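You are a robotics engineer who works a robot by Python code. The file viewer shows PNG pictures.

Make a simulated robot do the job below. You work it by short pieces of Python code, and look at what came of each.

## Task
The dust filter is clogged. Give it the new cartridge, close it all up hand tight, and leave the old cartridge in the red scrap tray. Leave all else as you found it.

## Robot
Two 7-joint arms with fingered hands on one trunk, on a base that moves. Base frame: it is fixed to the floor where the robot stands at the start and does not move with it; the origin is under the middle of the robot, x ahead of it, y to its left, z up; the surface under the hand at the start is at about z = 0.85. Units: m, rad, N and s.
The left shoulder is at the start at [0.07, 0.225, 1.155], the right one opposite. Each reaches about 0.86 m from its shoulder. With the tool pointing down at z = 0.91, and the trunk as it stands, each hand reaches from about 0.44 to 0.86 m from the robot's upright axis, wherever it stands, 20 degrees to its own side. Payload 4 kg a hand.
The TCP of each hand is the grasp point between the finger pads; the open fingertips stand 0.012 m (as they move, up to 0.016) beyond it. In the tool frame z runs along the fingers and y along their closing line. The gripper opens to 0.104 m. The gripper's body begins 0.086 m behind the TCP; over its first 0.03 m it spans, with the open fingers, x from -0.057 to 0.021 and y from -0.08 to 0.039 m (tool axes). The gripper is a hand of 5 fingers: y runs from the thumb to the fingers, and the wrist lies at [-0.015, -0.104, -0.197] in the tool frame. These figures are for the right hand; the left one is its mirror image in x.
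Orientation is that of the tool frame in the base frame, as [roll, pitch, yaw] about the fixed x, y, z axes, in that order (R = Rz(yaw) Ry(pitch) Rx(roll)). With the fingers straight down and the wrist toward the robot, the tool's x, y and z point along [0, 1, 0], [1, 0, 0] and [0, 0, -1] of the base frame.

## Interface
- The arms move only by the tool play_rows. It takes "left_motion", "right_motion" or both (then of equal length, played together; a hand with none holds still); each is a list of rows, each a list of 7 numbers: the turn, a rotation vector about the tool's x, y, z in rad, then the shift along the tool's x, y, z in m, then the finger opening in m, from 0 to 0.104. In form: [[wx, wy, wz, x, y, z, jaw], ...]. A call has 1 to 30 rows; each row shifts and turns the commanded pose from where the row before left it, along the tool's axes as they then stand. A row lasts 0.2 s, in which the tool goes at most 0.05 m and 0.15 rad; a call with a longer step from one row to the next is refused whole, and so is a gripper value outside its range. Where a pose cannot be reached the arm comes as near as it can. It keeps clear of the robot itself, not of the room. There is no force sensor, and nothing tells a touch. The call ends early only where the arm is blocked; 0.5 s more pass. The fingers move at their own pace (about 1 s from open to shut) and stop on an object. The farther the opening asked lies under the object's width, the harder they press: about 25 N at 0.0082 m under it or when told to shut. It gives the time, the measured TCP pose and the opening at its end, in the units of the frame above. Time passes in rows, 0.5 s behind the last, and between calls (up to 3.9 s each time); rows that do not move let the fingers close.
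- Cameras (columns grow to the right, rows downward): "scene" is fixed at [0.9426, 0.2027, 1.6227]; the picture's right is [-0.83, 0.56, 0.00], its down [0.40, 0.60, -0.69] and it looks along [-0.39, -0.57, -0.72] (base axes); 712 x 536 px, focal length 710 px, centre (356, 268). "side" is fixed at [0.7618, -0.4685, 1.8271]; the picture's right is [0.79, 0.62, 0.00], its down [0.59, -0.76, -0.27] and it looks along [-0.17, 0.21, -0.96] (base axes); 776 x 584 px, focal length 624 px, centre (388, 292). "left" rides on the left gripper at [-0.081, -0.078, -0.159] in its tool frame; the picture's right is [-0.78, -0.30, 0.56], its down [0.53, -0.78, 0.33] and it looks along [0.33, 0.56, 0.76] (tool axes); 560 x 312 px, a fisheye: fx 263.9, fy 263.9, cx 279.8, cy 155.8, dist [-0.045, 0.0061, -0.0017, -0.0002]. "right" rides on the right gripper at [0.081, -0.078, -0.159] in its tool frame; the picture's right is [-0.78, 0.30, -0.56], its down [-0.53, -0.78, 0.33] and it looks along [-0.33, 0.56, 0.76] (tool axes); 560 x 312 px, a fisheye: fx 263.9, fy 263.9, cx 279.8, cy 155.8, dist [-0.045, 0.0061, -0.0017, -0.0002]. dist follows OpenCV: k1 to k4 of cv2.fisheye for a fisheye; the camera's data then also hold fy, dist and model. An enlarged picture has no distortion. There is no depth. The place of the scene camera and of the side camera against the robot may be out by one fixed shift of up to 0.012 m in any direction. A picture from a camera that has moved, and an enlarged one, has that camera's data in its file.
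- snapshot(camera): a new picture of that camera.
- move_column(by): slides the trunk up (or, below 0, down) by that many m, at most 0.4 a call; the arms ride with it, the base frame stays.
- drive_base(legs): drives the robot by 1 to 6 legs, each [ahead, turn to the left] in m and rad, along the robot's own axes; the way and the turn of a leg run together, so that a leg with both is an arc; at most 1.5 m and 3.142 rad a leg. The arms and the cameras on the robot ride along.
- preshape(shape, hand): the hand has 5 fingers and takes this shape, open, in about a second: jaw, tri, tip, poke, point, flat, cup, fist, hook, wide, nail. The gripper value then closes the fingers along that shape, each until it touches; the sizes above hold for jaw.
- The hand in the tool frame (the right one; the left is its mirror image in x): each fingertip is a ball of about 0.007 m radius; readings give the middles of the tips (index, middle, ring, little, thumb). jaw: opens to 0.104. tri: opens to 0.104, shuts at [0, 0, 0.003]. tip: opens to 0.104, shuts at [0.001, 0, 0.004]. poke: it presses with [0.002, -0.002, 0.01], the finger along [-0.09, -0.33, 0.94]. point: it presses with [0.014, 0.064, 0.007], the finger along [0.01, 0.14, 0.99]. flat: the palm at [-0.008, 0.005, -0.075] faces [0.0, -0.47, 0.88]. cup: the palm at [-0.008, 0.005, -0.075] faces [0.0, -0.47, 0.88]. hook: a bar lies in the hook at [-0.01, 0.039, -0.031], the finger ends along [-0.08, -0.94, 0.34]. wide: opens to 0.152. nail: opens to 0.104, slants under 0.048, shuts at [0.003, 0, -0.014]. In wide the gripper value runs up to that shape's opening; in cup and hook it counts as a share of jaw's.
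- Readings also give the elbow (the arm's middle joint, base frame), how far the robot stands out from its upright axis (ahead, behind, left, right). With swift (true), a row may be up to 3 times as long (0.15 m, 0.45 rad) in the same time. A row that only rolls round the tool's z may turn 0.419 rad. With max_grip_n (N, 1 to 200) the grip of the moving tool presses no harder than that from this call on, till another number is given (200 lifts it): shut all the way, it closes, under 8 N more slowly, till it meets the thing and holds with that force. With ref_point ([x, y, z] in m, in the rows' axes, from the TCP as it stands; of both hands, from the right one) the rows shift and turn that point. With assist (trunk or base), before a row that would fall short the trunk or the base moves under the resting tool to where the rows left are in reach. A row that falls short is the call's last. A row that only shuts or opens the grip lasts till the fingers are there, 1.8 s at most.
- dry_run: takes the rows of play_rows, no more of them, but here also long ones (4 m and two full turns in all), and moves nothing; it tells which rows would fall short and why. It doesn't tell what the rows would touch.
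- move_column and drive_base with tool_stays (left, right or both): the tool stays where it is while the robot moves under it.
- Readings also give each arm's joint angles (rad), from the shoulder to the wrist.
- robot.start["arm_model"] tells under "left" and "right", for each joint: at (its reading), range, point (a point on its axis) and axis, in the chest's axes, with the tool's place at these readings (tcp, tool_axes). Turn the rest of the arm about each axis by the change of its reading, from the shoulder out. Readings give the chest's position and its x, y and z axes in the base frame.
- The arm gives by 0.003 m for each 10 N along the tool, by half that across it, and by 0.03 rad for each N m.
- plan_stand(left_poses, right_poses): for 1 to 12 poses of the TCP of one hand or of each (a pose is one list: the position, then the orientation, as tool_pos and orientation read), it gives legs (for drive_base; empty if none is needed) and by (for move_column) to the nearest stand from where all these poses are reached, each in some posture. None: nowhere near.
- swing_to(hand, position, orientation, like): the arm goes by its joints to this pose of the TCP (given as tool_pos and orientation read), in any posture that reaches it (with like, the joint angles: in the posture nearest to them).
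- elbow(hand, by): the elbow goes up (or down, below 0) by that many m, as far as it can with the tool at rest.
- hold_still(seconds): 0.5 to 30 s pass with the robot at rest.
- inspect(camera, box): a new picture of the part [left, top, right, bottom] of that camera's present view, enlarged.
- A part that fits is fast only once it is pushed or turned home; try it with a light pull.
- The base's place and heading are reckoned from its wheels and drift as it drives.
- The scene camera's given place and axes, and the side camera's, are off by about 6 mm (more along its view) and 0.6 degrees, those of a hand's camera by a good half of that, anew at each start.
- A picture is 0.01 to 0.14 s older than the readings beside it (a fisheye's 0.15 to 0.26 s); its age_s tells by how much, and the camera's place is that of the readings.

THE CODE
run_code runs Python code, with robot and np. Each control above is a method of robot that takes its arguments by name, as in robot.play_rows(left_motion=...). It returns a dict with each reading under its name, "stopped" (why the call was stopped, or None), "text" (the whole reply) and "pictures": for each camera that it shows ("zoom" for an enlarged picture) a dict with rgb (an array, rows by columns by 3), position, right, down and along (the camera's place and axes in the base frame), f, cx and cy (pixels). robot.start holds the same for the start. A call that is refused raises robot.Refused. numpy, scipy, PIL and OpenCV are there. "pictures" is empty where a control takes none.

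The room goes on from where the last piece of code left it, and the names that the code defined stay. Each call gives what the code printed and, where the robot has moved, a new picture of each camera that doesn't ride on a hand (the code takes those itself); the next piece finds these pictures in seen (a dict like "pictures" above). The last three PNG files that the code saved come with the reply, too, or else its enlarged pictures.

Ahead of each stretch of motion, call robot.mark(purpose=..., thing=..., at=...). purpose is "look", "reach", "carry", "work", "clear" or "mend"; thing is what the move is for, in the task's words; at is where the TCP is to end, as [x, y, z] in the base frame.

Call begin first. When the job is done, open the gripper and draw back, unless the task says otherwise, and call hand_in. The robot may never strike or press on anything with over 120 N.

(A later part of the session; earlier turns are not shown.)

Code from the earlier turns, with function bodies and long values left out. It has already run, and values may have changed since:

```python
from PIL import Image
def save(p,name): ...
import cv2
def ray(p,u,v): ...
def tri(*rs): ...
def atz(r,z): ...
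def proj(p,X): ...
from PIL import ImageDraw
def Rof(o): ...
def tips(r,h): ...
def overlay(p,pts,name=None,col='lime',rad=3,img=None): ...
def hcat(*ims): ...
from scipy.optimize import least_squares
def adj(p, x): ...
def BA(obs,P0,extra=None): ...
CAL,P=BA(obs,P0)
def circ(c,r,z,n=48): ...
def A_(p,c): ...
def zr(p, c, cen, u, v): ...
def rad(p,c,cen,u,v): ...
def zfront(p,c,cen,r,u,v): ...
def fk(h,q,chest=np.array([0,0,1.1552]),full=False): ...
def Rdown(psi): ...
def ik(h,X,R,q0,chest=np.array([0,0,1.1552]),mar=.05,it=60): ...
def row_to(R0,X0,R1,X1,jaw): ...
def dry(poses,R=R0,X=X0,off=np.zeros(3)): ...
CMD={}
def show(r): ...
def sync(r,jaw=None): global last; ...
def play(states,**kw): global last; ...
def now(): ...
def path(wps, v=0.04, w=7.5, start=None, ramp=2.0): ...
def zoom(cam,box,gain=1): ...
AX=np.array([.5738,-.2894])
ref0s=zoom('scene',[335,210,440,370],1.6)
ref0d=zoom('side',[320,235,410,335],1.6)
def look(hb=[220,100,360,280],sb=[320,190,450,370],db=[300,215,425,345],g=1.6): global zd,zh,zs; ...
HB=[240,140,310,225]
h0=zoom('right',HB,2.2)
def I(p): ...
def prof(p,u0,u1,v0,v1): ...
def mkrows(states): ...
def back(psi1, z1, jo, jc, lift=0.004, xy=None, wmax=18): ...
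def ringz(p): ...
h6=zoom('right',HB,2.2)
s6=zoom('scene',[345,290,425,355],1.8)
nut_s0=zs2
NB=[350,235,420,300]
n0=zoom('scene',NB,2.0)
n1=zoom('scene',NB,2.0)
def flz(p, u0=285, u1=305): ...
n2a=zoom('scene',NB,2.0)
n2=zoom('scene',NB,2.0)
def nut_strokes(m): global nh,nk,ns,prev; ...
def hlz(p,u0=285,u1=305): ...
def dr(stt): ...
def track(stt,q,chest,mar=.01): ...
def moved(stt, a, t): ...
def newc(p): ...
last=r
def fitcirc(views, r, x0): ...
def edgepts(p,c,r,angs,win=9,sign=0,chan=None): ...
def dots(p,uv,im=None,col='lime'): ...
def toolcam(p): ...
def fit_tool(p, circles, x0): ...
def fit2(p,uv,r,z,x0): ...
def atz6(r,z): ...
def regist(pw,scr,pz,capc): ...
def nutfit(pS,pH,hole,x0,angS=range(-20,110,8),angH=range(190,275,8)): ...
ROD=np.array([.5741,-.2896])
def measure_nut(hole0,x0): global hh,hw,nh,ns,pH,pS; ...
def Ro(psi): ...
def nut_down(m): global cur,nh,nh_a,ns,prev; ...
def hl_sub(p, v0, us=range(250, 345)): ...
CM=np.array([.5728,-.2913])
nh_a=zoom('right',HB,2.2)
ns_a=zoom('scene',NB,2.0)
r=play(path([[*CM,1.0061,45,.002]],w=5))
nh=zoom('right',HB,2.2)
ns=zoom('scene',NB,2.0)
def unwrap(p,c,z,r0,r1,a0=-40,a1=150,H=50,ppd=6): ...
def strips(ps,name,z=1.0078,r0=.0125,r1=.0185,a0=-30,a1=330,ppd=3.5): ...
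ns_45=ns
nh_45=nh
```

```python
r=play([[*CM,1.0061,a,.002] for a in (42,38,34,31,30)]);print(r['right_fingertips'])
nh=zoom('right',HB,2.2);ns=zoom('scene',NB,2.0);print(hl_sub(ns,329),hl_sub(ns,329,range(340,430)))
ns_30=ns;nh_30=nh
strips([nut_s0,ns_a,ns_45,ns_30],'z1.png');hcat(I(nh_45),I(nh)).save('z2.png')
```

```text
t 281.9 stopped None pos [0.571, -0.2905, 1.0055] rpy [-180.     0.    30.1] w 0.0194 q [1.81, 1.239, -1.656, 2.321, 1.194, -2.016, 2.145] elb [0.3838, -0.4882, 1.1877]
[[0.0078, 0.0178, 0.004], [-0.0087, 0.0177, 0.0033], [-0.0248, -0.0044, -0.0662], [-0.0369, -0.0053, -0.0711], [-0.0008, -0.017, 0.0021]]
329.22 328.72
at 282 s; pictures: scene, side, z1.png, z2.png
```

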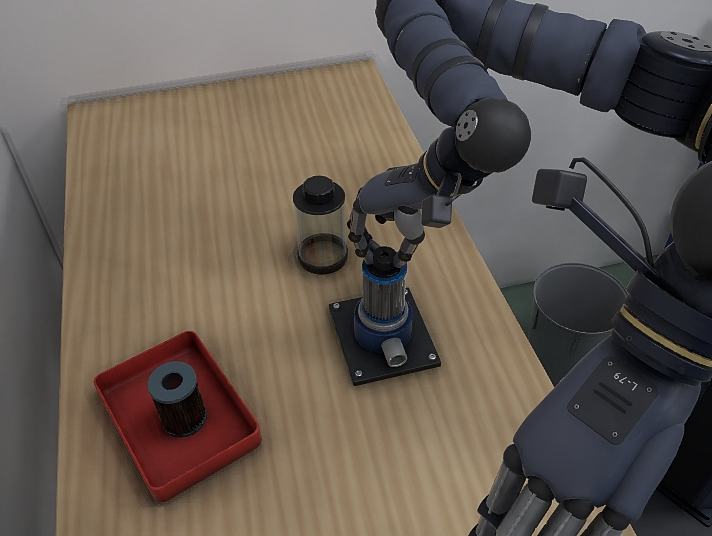

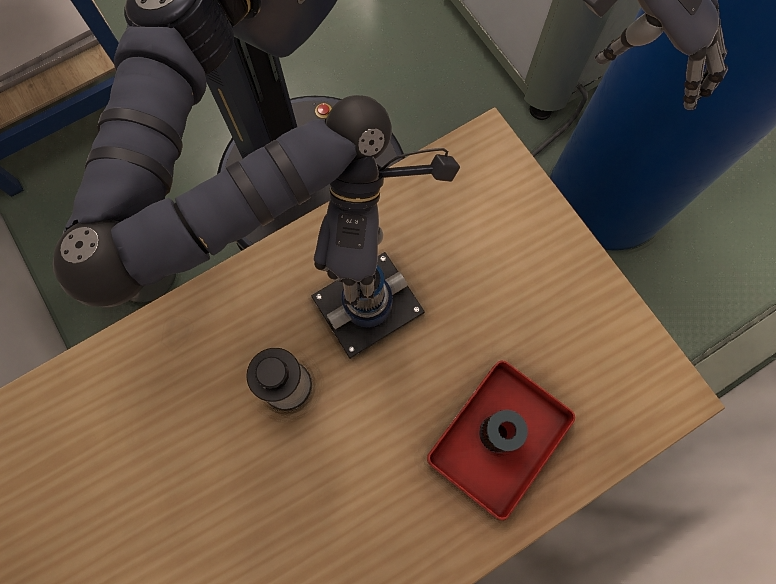

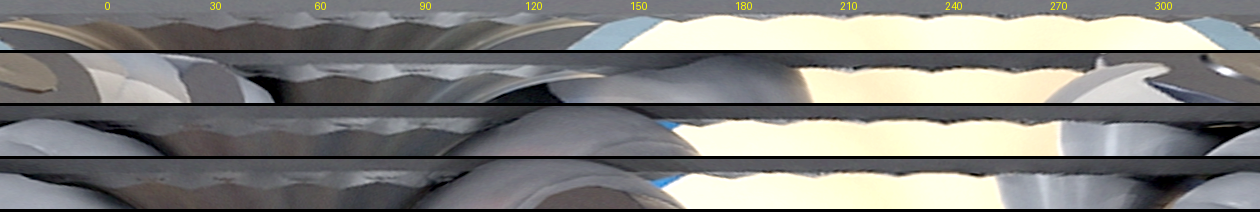

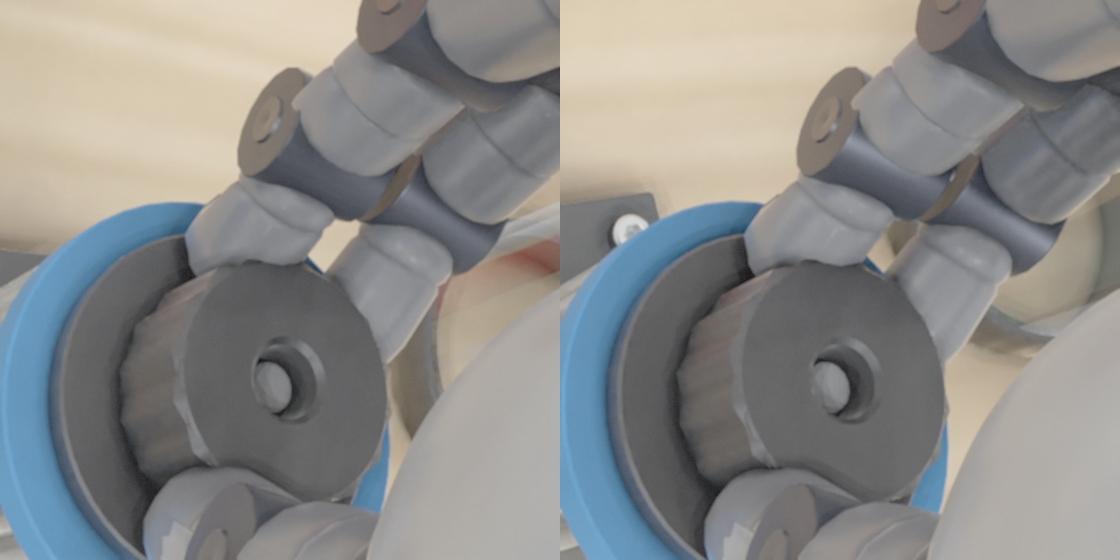

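```python
stt=[[*CM,1.0061,a,.002] for a in (27,23,19,16,15)]
print(dr(stt))
r=play(stt);print(r['right_fingertips'])
nh=zoom('right',HB,2.2);ns=zoom('scene',NB,2.0);print(hl_sub(ns,329),hl_sub(ns,329,range(340,430)))
ns_15=ns;nh_15=nh
strips([nut_s0,ns_45,ns_30,ns_15],'z1.png');hcat(I(nh_30),I(nh)).save('z2.png')
```

```text
ok
t 283.1 stopped None pos [0.5707, -0.2909, 1.0073] rpy [1.798e+02 1.000e-01 1.510e+01] w 0.0185 q [2.079, 1.129, -1.967, 2.234, 1.375, -2.012, 2.435] elb [0.3991, -0.4735, 1.2211]
[[0.0105, 0.0166, 0.0033], [-0.0094, 0.0172, 0.0046], [-0.0248, -0.0044, -0.0662], [-0.0369, -0.0053, -0.0711], [-0.0019, -0.0167, 0.0017]]
329.32 328.81
at 283 s; pictures: scene, side, z1.png, z2.png
```

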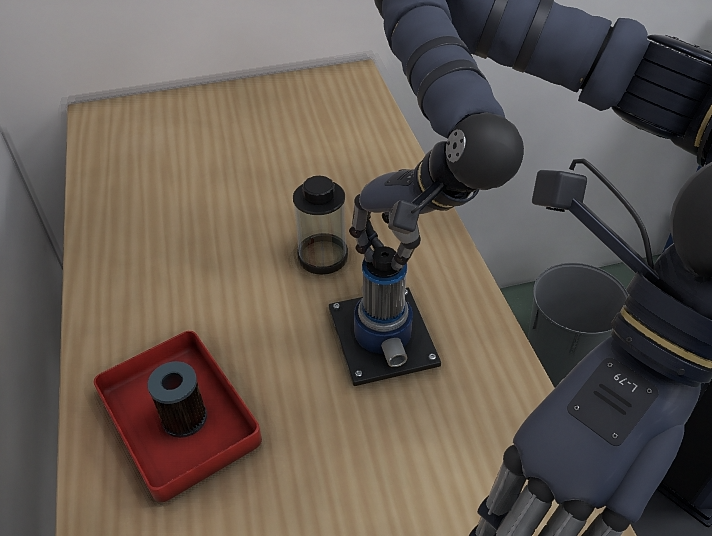

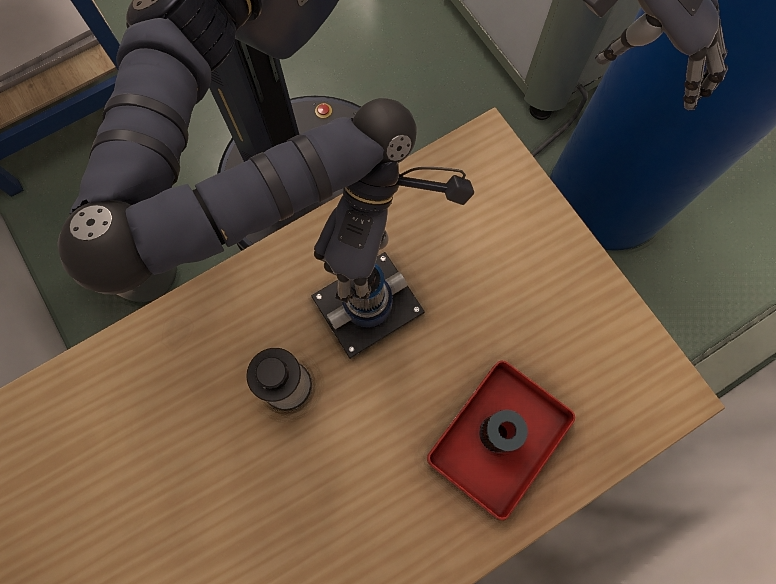

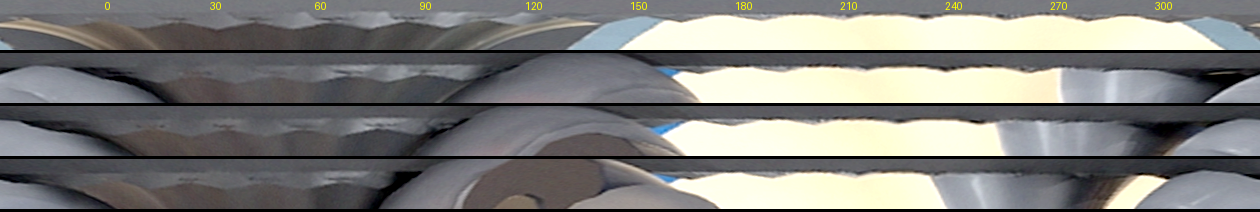

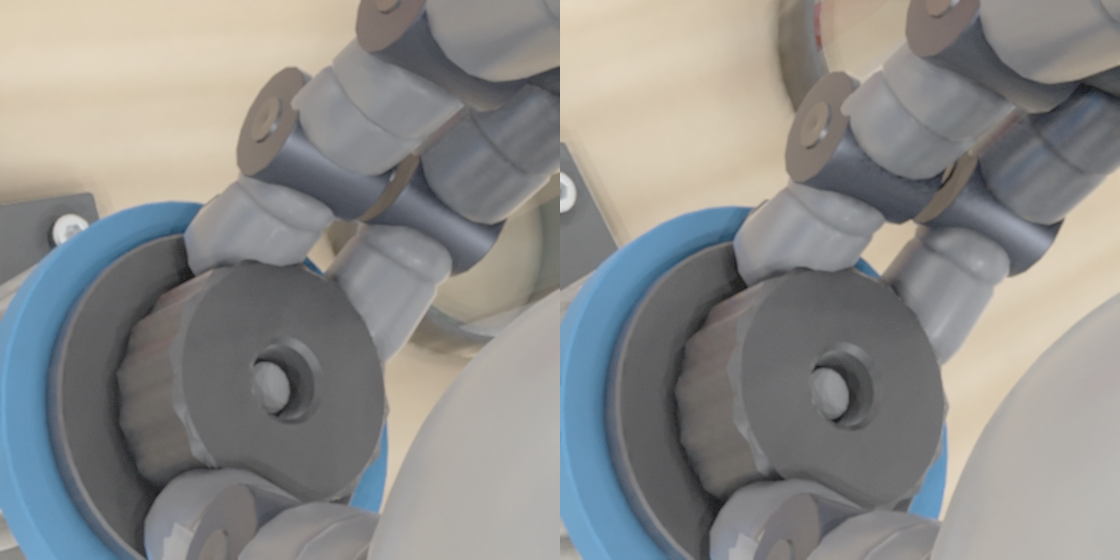

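```python
stt=[[*CM,1.0061,a,.002] for a in (12,8,5,4)]
t=dr(stt);print(t)
if t=='ok':
    r=play(stt);print(r['right_fingertips'])
    nh=zoom('right',HB,2.2);ns=zoom('scene',NB,2.0);print(hl_sub(ns,329),hl_sub(ns,329,range(340,430)))
    strips([nut_s0,ns_30,ns_15,ns],'z1.png');hcat(I(nh_15),I(nh)).save('z2.png')
zb1=zoom('scene',[285,170,360,285],1.8);zb2=zoom('side',[235,335,325,420],1.8);hcat(I(zb1),I(zb2)).save('z3.png')
```

```text
ok
t 284.3 stopped None pos [0.5711, -0.2907, 1.0072] rpy [180.   0.   4.] w 0.0184 q [2.135, 1.063, -2.056, 2.162, 1.492, -2.012, 2.62] elb [0.4073, -0.4656, 1.2402]
[[0.0101, 0.0165, 0.0042], [-0.0094, 0.0172, 0.0046], [-0.0248, -0.0044, -0.0662], [-0.0369, -0.0053, -0.0711], [-0.0019, -0.0167, 0.0017]]
329.39 328.88
at 284 s; pictures: scene, side, z1.png, z2.png, z3.png
```

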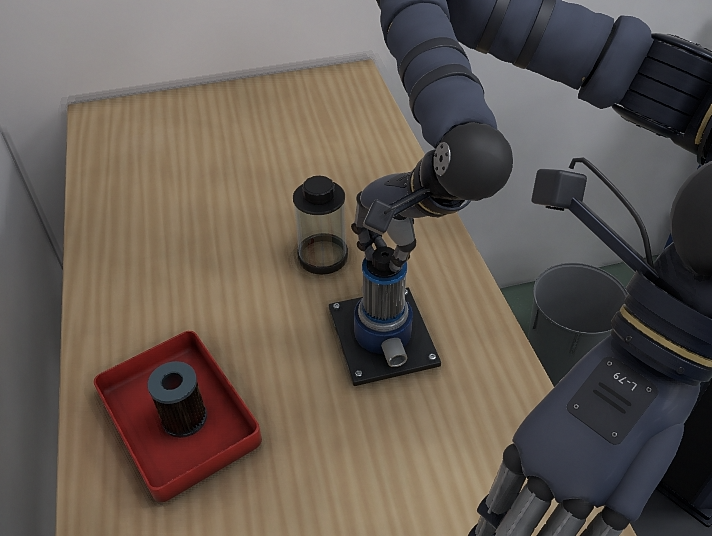

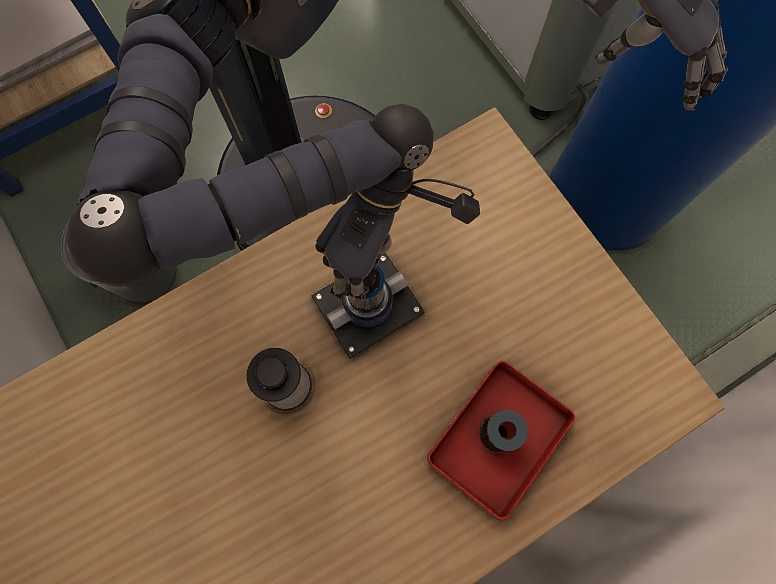

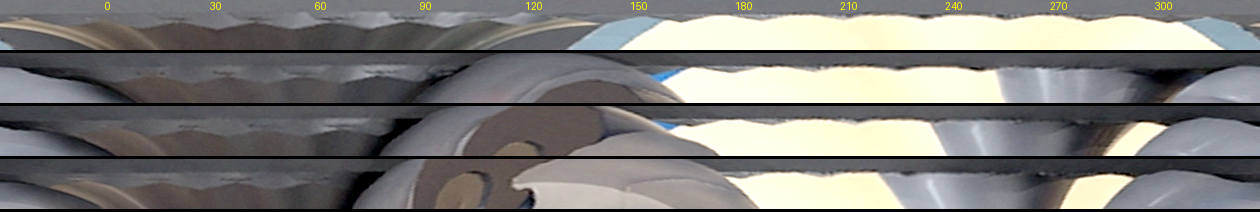

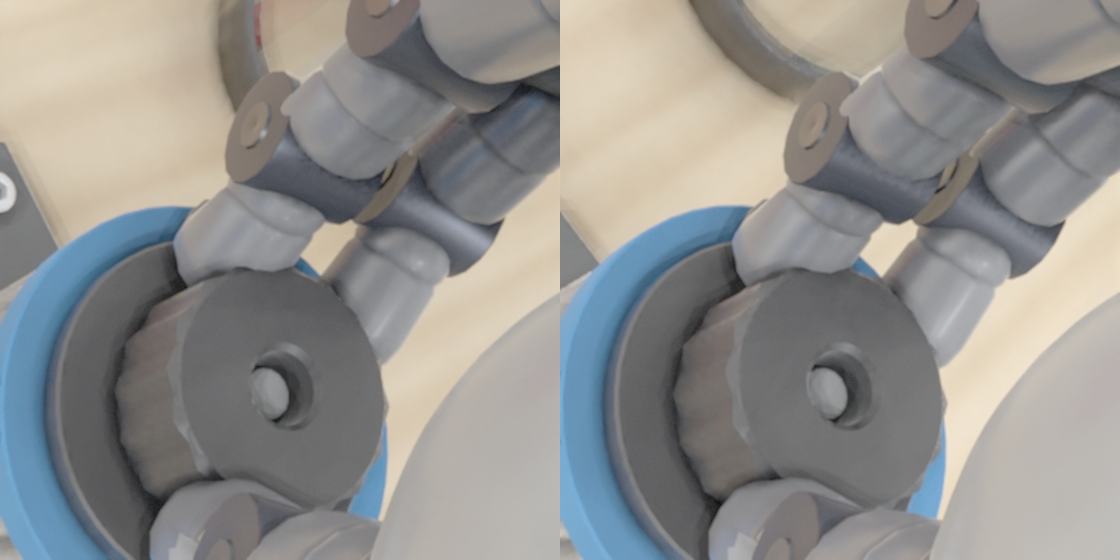

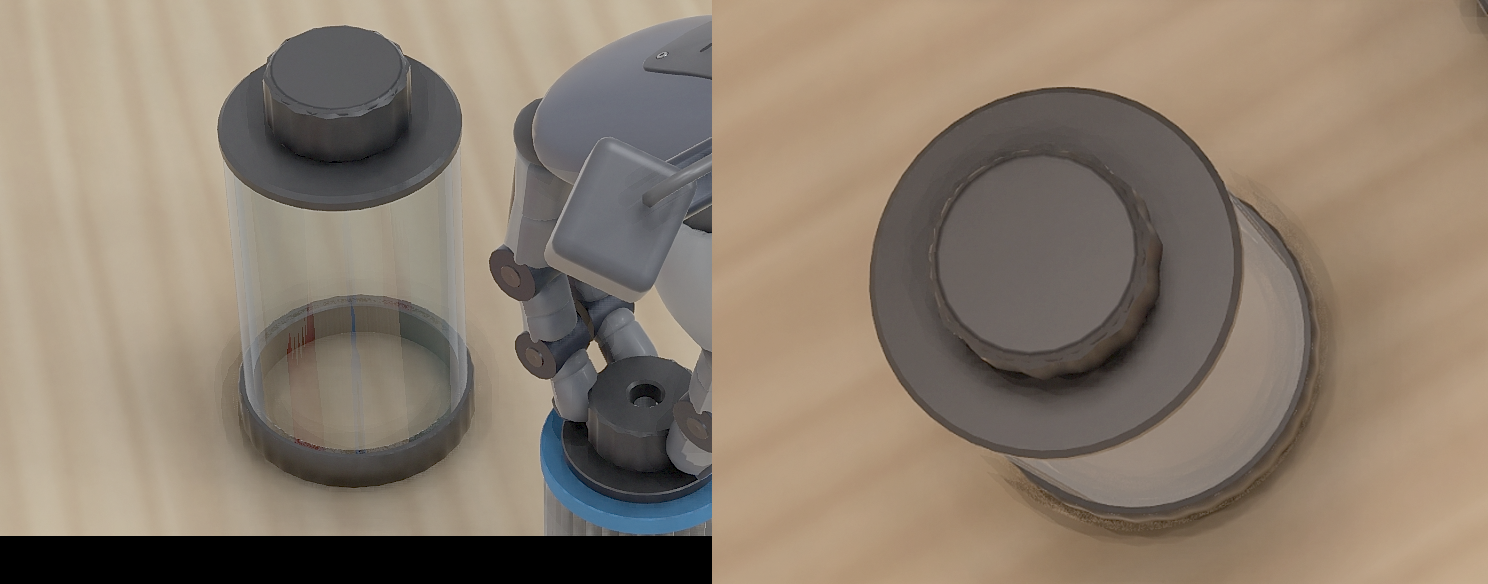

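```python
kb,e=tri(ray(A_(zb1,'scene'),336,67),ray(A_(zb2,'side'),324,253));print(kb,e)
PB2=kb[:2]+(CM-ROD)*.5
rel=[[*CM,1.0061,4,.048],[*CM,1.018,5,.05],[*CM,1.034,9,.054]]
stt=path([[.569,-.35,1.05,50,.064],[.562,-.45,1.04,108,.07],[*PB2,1.012,120,.07],[*PB2,.986,120,.066]],v=.03,w=8.2,start=np.array(rel[-1]))
more=[[*PB2,1.1,130,.012],[.568,-.385,1.175,165,.012],[*AX,1.18,190,.012],[*AX,1.04,190,.012],[*AX,1.04,100,.012],[*AX,1.04,0,.012]]
t=dr(rel+stt+more);print(t)
if t=='ok':
    robot.mark(purpose='clear',thing='knurled nut',at=[*CM,1.035])
    r=play(rel)
    robot.mark(purpose='reach',thing='knob of the dust filter bowl',at=[*PB2,.986])
    r=play(stt)
    bh_=zoom('right',HB,2.2);hcat(I(h0),I(bh_)).save('z1.png')
    ns=zoom('scene',NB,2.0);hcat(I(nut_s0),I(ns)).save('z2.png');print(hl_sub(ns,329))
    strips([nut_s0,ns],'z3.png')
```

```text
[ 0.5579 -0.4683  0.9901] [0.0004, 0.0004]
ok
t 286.5 stopped None pos [0.5697, -0.2911, 1.0348] rpy [-1.797e+02  1.000e-01  8.900e+00] w 0.053 q [2.251, 1.07, -2.093, 2.18, 1.517, -2.009, 2.512] elb [0.3946, -0.4644, 1.2572]
t 290.2 stopped None pos [0.5542, -0.4684, 0.9844] rpy [179.7  -0.3 119.7] w 0.065 q [2.498, 2.035, -2.04, 1.868, 1.606, -1.463, -0.445] elb [0.1921, -0.5199, 1.0464]
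329.34
at 290 s; pictures: scene, side, z1.png, z2.png, z3.png
```

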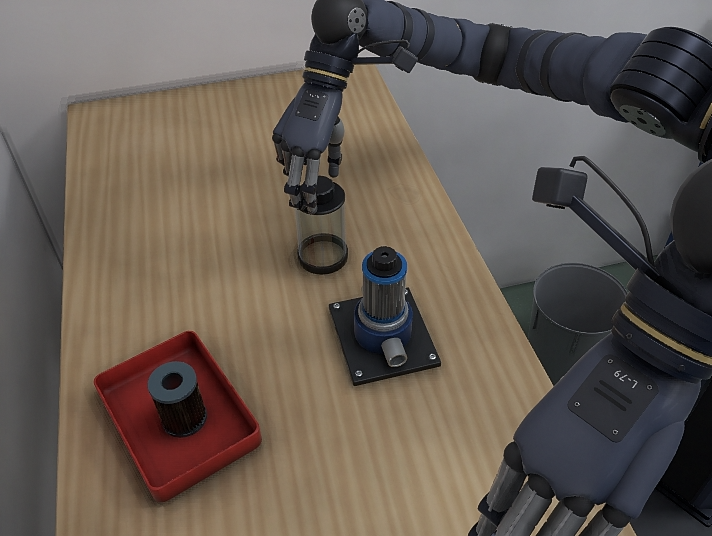

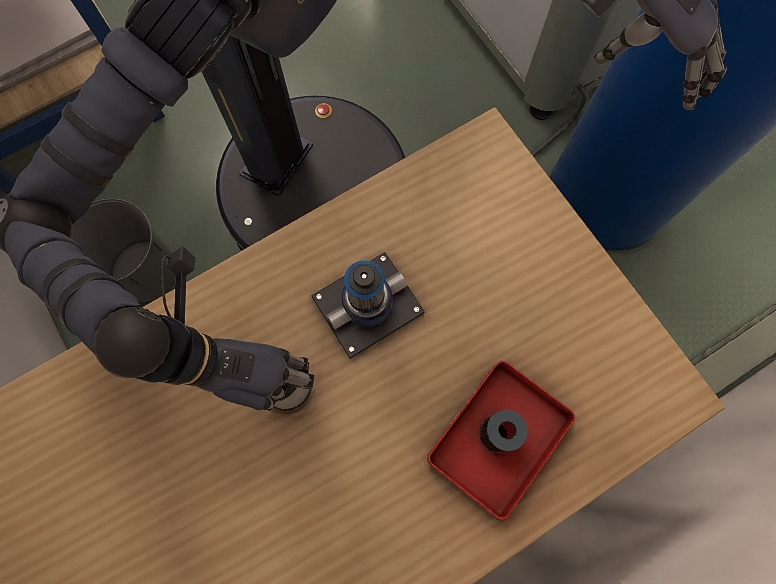

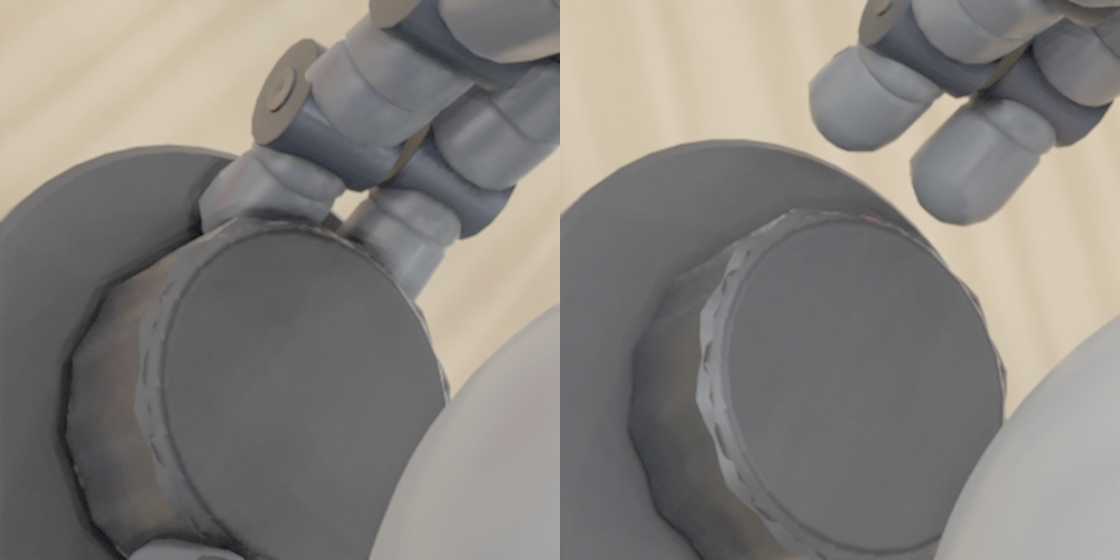

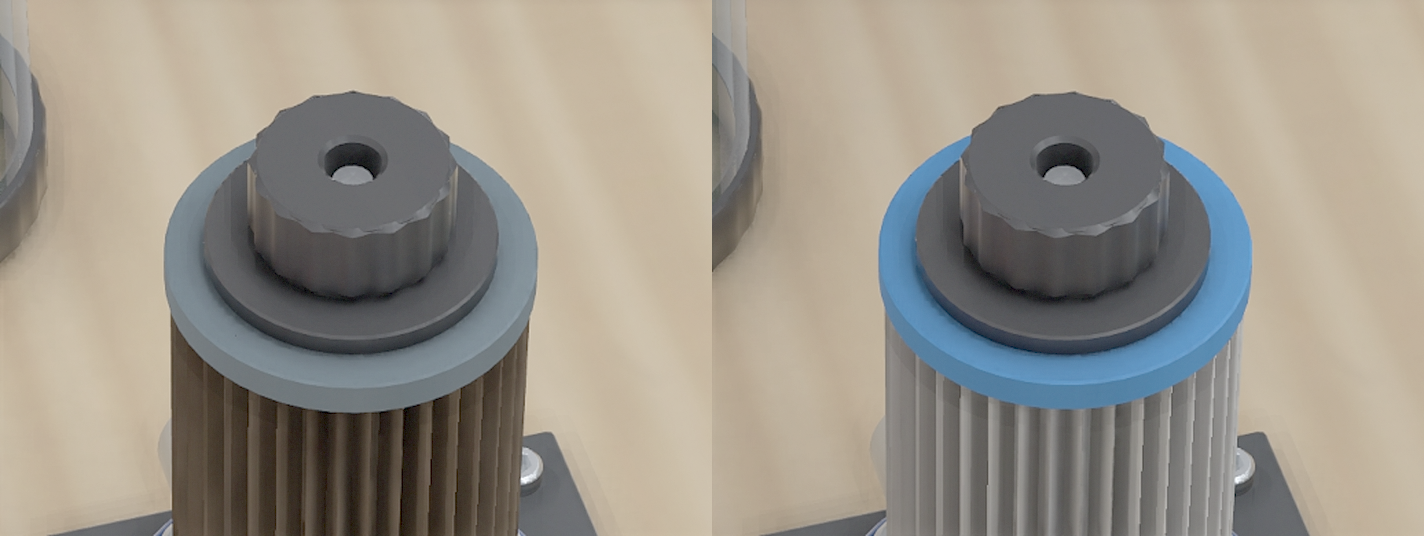

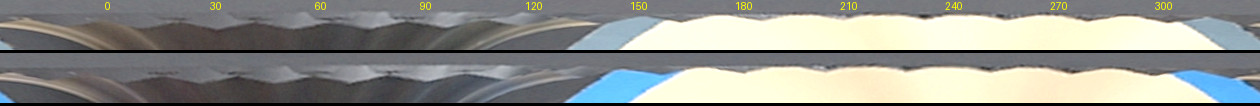

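```python
r=play([[*PB2,.986,120,.012],[*PB2,.986,120,.012]]);print(r['right_fingertips'])
robot.mark(purpose='carry',thing='dust filter bowl, back over the cartridge',at=[*AX,1.042])
H0=np.array([.5750,-.2900])
stt=path([[PB2[0],PB2[1]+.002,1.06,126,.012],[.563,-.42,1.16,152,.012],[.572,-.32,1.18,182,.012],[*H0,1.165,190,.012]],v=.028,w=7,ramp=2.5)
t=dr(stt);print(t)
if t=='ok' and r['right_gripper_width']>.024:
    r=play(stt);print(r['right_fingertips'])
    bs=zoom('scene',[325,135,445,290],1.8);save(bs,'z1.png')
    bw=zoom('right',[120,120,310,290],1.8);overlay(A_(bw,'right'),np.array([P[k] for k in 'ABCE']),name='z2.png',col='red')
    bh2=zoom('right',HB,2.2);hcat(I(h6),I(bh2)).save('z3.png')
```

```text
t 291.9 stopped None pos [0.5543, -0.4682, 0.9846] rpy [179.7  -0.3 119.7] w 0.0313 q [2.498, 2.035, -2.04, 1.868, 1.606, -1.463, -0.443] elb [0.1921, -0.5199, 1.0464]
[[0.0092, 0.0226, 0.0045], [-0.009, 0.0243, 0.0043], [-0.0237, -0.0072, -0.0616], [-0.0355, -0.0072, -0.0684], [0.0, -0.0247, 0.0024]]
ok
t 295.3 stopped None pos [0.5725, -0.2889, 1.1644] rpy [ 179.8    0.2 -170.2] w 0.0299 q [2.393, 1.274, -1.943, 1.599, 2.44, -1.719, -1.082] elb [0.3419, -0.5049, 1.232]
[[0.0101, 0.0219, 0.0041], [-0.009, 0.0243, 0.0043], [-0.0241, -0.0049, -0.0664], [-0.0372, -0.006, -0.0699], [0.0006, -0.0261, 0.0025]]
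at 295 s; pictures: scene, side, z1.png, z2.png, z3.png
```

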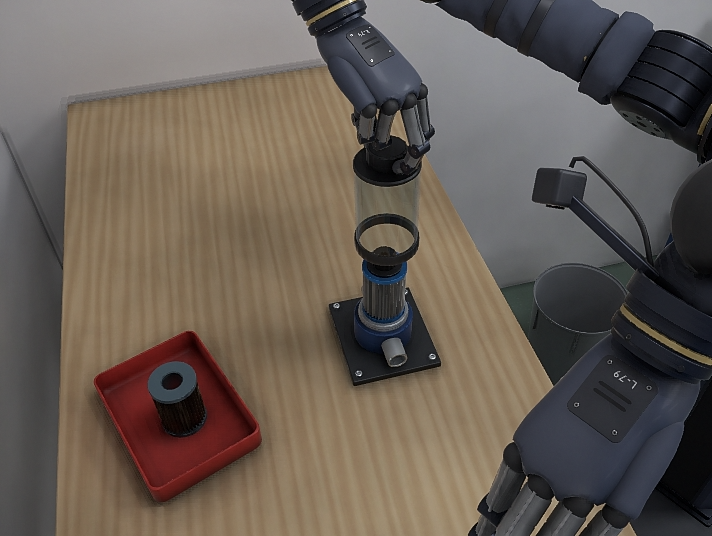

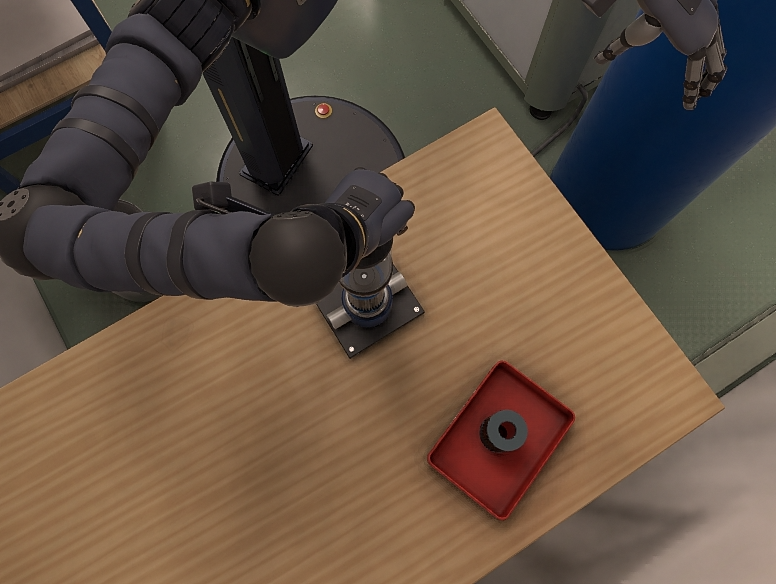

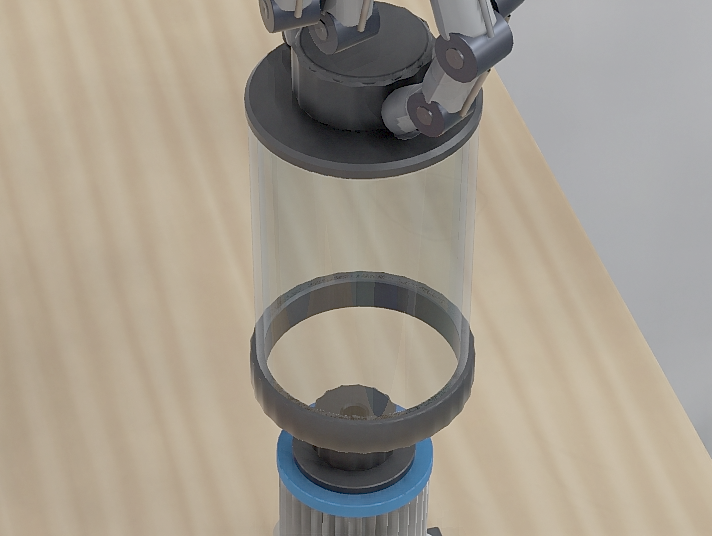

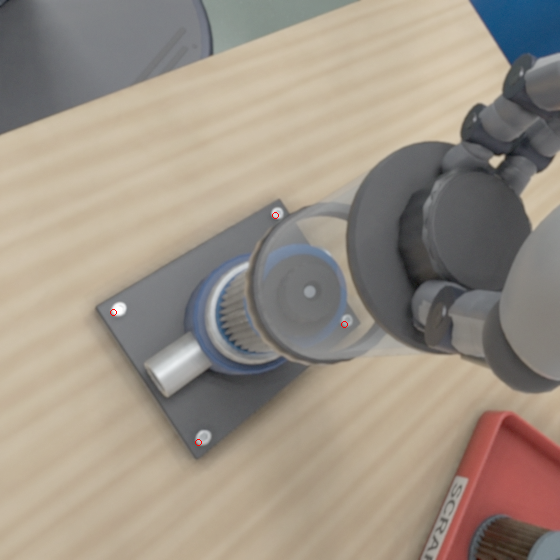

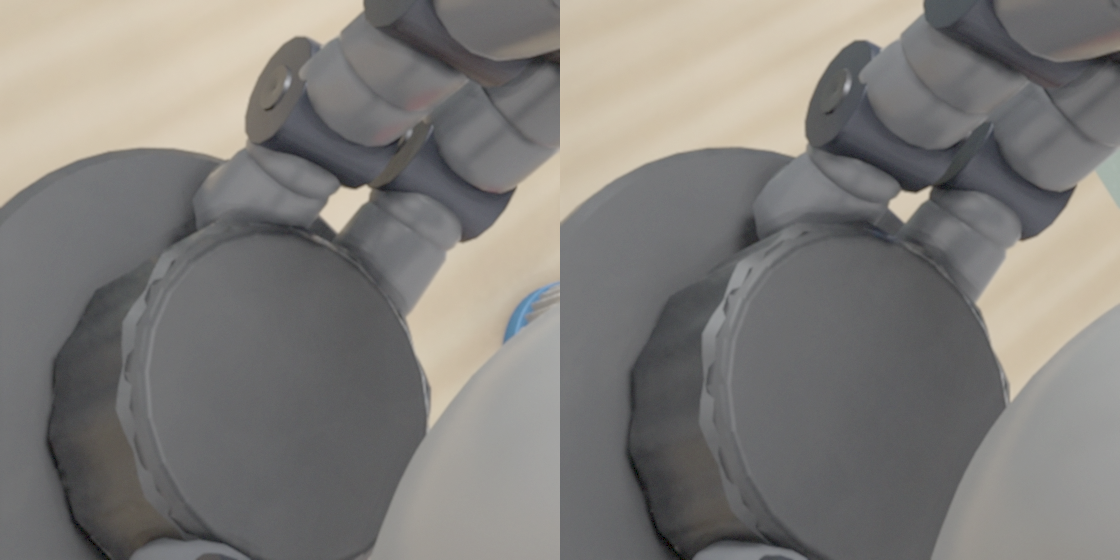

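```python
bd=zoom('side',[330,240,405,305],1.8)
bz=zoom('right',[170,160,265,250],1.8)
def reg_pts(pairs):
    def res(x):
        out=[]
        for p,X,uv,s in pairs: out+=list((proj(adj(A_(p,'right'),x),X)[0]-uv)/s)
        return np.r_[out,x[:3]/.006,x[3:]/.003]
    s=least_squares(res,np.zeros(6),x_scale=.001);print('reg',s.x.round(4),s.fun.round(1));return s.x
xr=reg_pts([(bw,P['E'],(277,213),.7),(bw,P['C'],(118,309),.7),(bw,P['A'],(203,437),.7),(bw,np.r_[ROD,1.004],(309.5,291.5),.7)])
pW=adj(A_(bw,'right'),xr);pZ=adj(A_(bz,'right'),xr);pS=A_(bs,'scene');pD=A_(bd,'side')
c0,rs=fitcirc([(pS,[(362,454),(290,432),(435,432)]),(pW,[(246,285),(262,335),(258,240)])],.0385,[.574,-.289,1.028]);print(c0,rs)
ring=np.vstack([circ(c0,.0385,c0[2],36)])
hcat(overlay(pD,ring,rad=1),overlay(pZ,ring,rad=1)).save('z1.png');overlay(pS,np.vstack([ring,circ(c0,.037,c0[2]+.1183,36)]),rad=1,name='z2.png')
```

```text
reg [-0.0047 -0.0005  0.0037 -0.      0.0001 -0.0027] [ 0.3 -0.1  0.2 -0.2 -0.4  0.5  0.  -0.1 -0.8 -0.1  0.6 -0.   0.  -0.9]
[ 0.5725 -0.288   1.028 ] [ 0.84 -0.18 -0.91 -0.3  -0.16  0.67]
at 295 s; pictures: z1.png, z2.png
```

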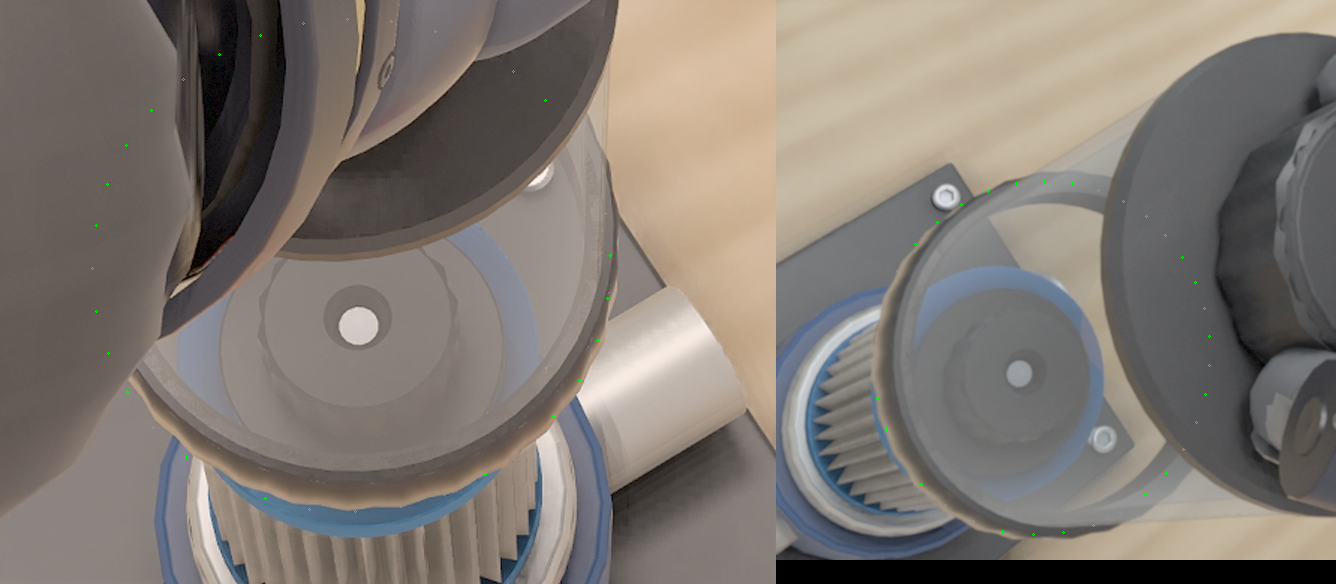

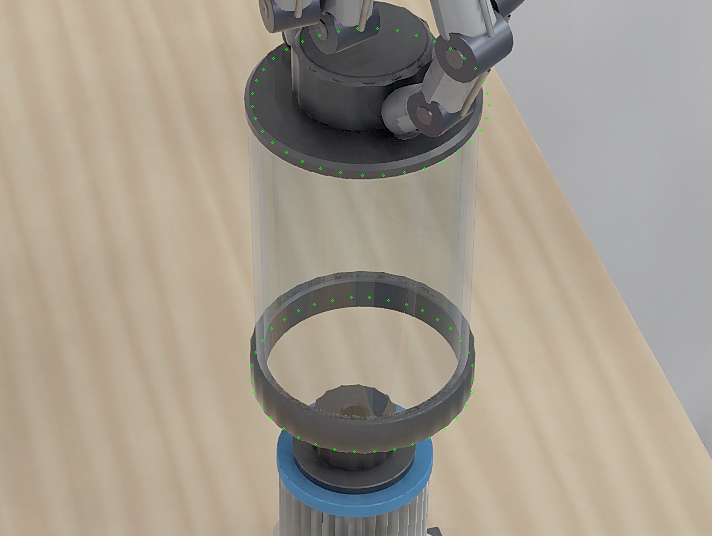

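```python
def circfit(views,r,c,wins=(8,4,3)):
    c=np.array(c,float)
    for w in wins:
        E=[(p,edgepts(p,c,r,an,w*k,1)) for p,an,k in views]
        def res(x): return np.array([np.hypot(*(atz6(ray(p,u,v),x[2])[:2]-x[:2]))-r for p,e in E for u,v in e])/.0003
        s=least_squares(res,c,x_scale=.001,loss='soft_l1');c=s.x
    return c.round(4),E,np.abs(s.fun*.3).mean().round(2)
cr,E1,e1=circfit([(pS,range(-20,130,8),.7),(pD,range(-110,20,8),1.6),(pZ,range(180,320,8),1)],.0383,c0)
cl,E2,e2=circfit([(pS,range(-20,130,8),.7),(pD,range(-60,20,8),1.6),(pZ,range(190,300,8),1)],.037,cr+[.001,0,.1183])
print(cr,e1,cl,e2,'tilt',np.degrees((cl-cr)[:2]/.118).round(2))
hcat(dots(bs,E1[0][1]+E2[0][1]),dots(bd,E1[1][1]+E2[1][1])).save('z1.png');dots(bz,E1[2][1]+E2[2][1]).save('z2.png')
# where the collar stood when shut
pS0,pD0=A_(ref0s,'scene'),A_(ref0d,'side')
print(circfit([(pS0,range(-20,130,8),.7),(pD0,range(-120,20,8),1)],.037,[*ROD,1.0173])[::2])
```

```text
[ 0.5729 -0.2878  1.0292] 0.39 [ 0.5746 -0.289   1.1453] 0.3 tilt [ 0.83 -0.58]
(array([ 0.5739, -0.2899,  1.0167]), np.float64(0.22))
at 295 s; pictures: z1.png, z2.png
```

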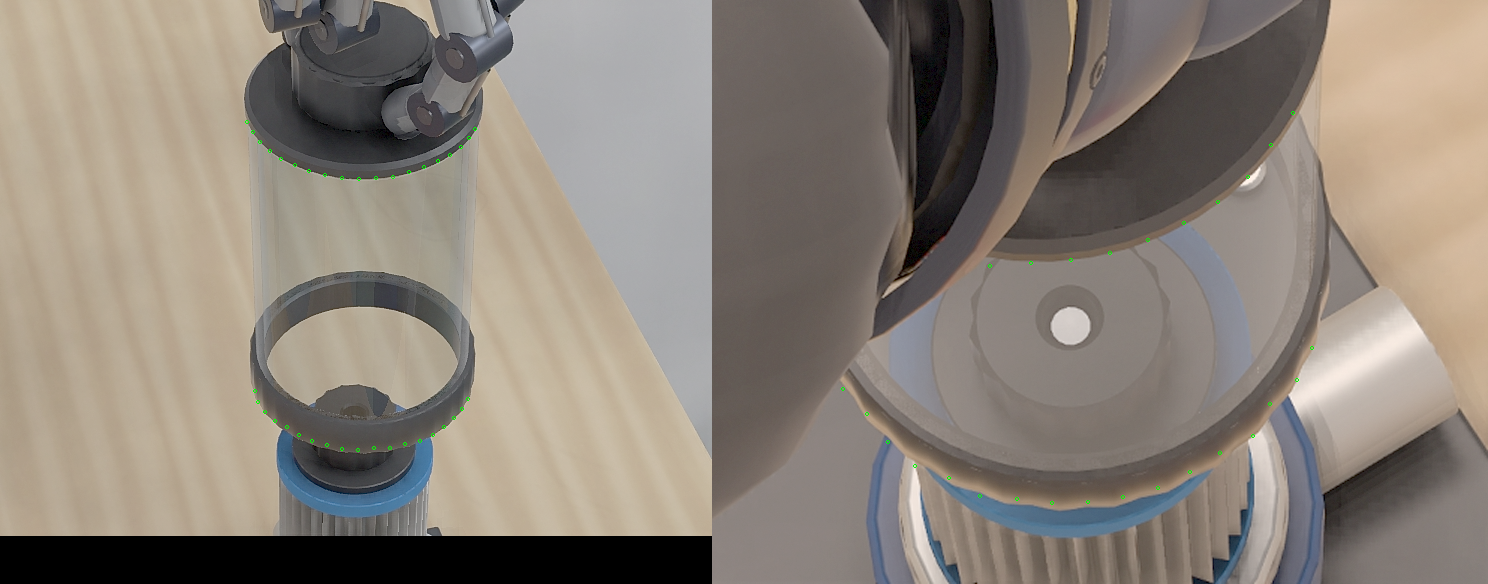

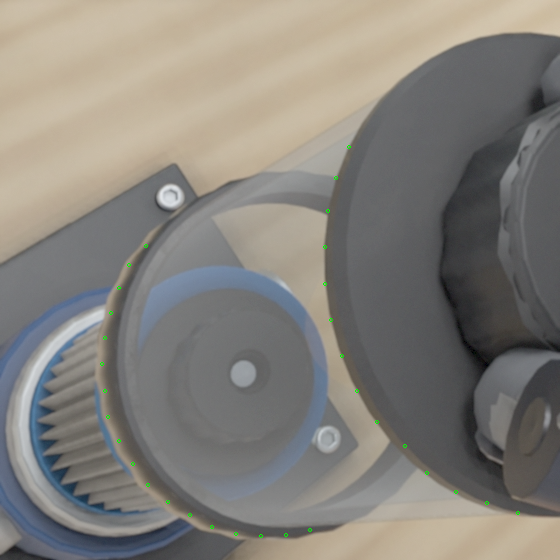

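```python
H1=H0+[.0009,-.0018]
r=play(path([[*H1,1.145,190,.012],[*H1,1.051,190,.012]],v=.014,ramp=3))
s9=zoom('scene',[345,290,425,355],1.8);hcat(I(s6),I(s9)).save('z1.png')
bs=zoom('scene',[335,215,435,345],1.8);bd=zoom('side',[330,260,405,335],1.8);bw=zoom('right',[120,120,310,290],1.8)
hcat(I(bs),I(bd)).save('z2.png');overlay(A_(bw,'right'),np.array([P[k] for k in 'ABCE']),name='z3.png',col='red')
```

```text
t 298.0 stopped None pos [0.5753, -0.2914, 1.0503] rpy [ 1.797e+02 -1.000e-01 -1.704e+02] w 0.0299 q [2.22, 1.401, -2.021, 1.752, 2.321, -1.517, -1.215] elb [0.3307, -0.5189, 1.1936]
at 298 s; pictures: scene, side, z1.png, z2.png, z3.png
```

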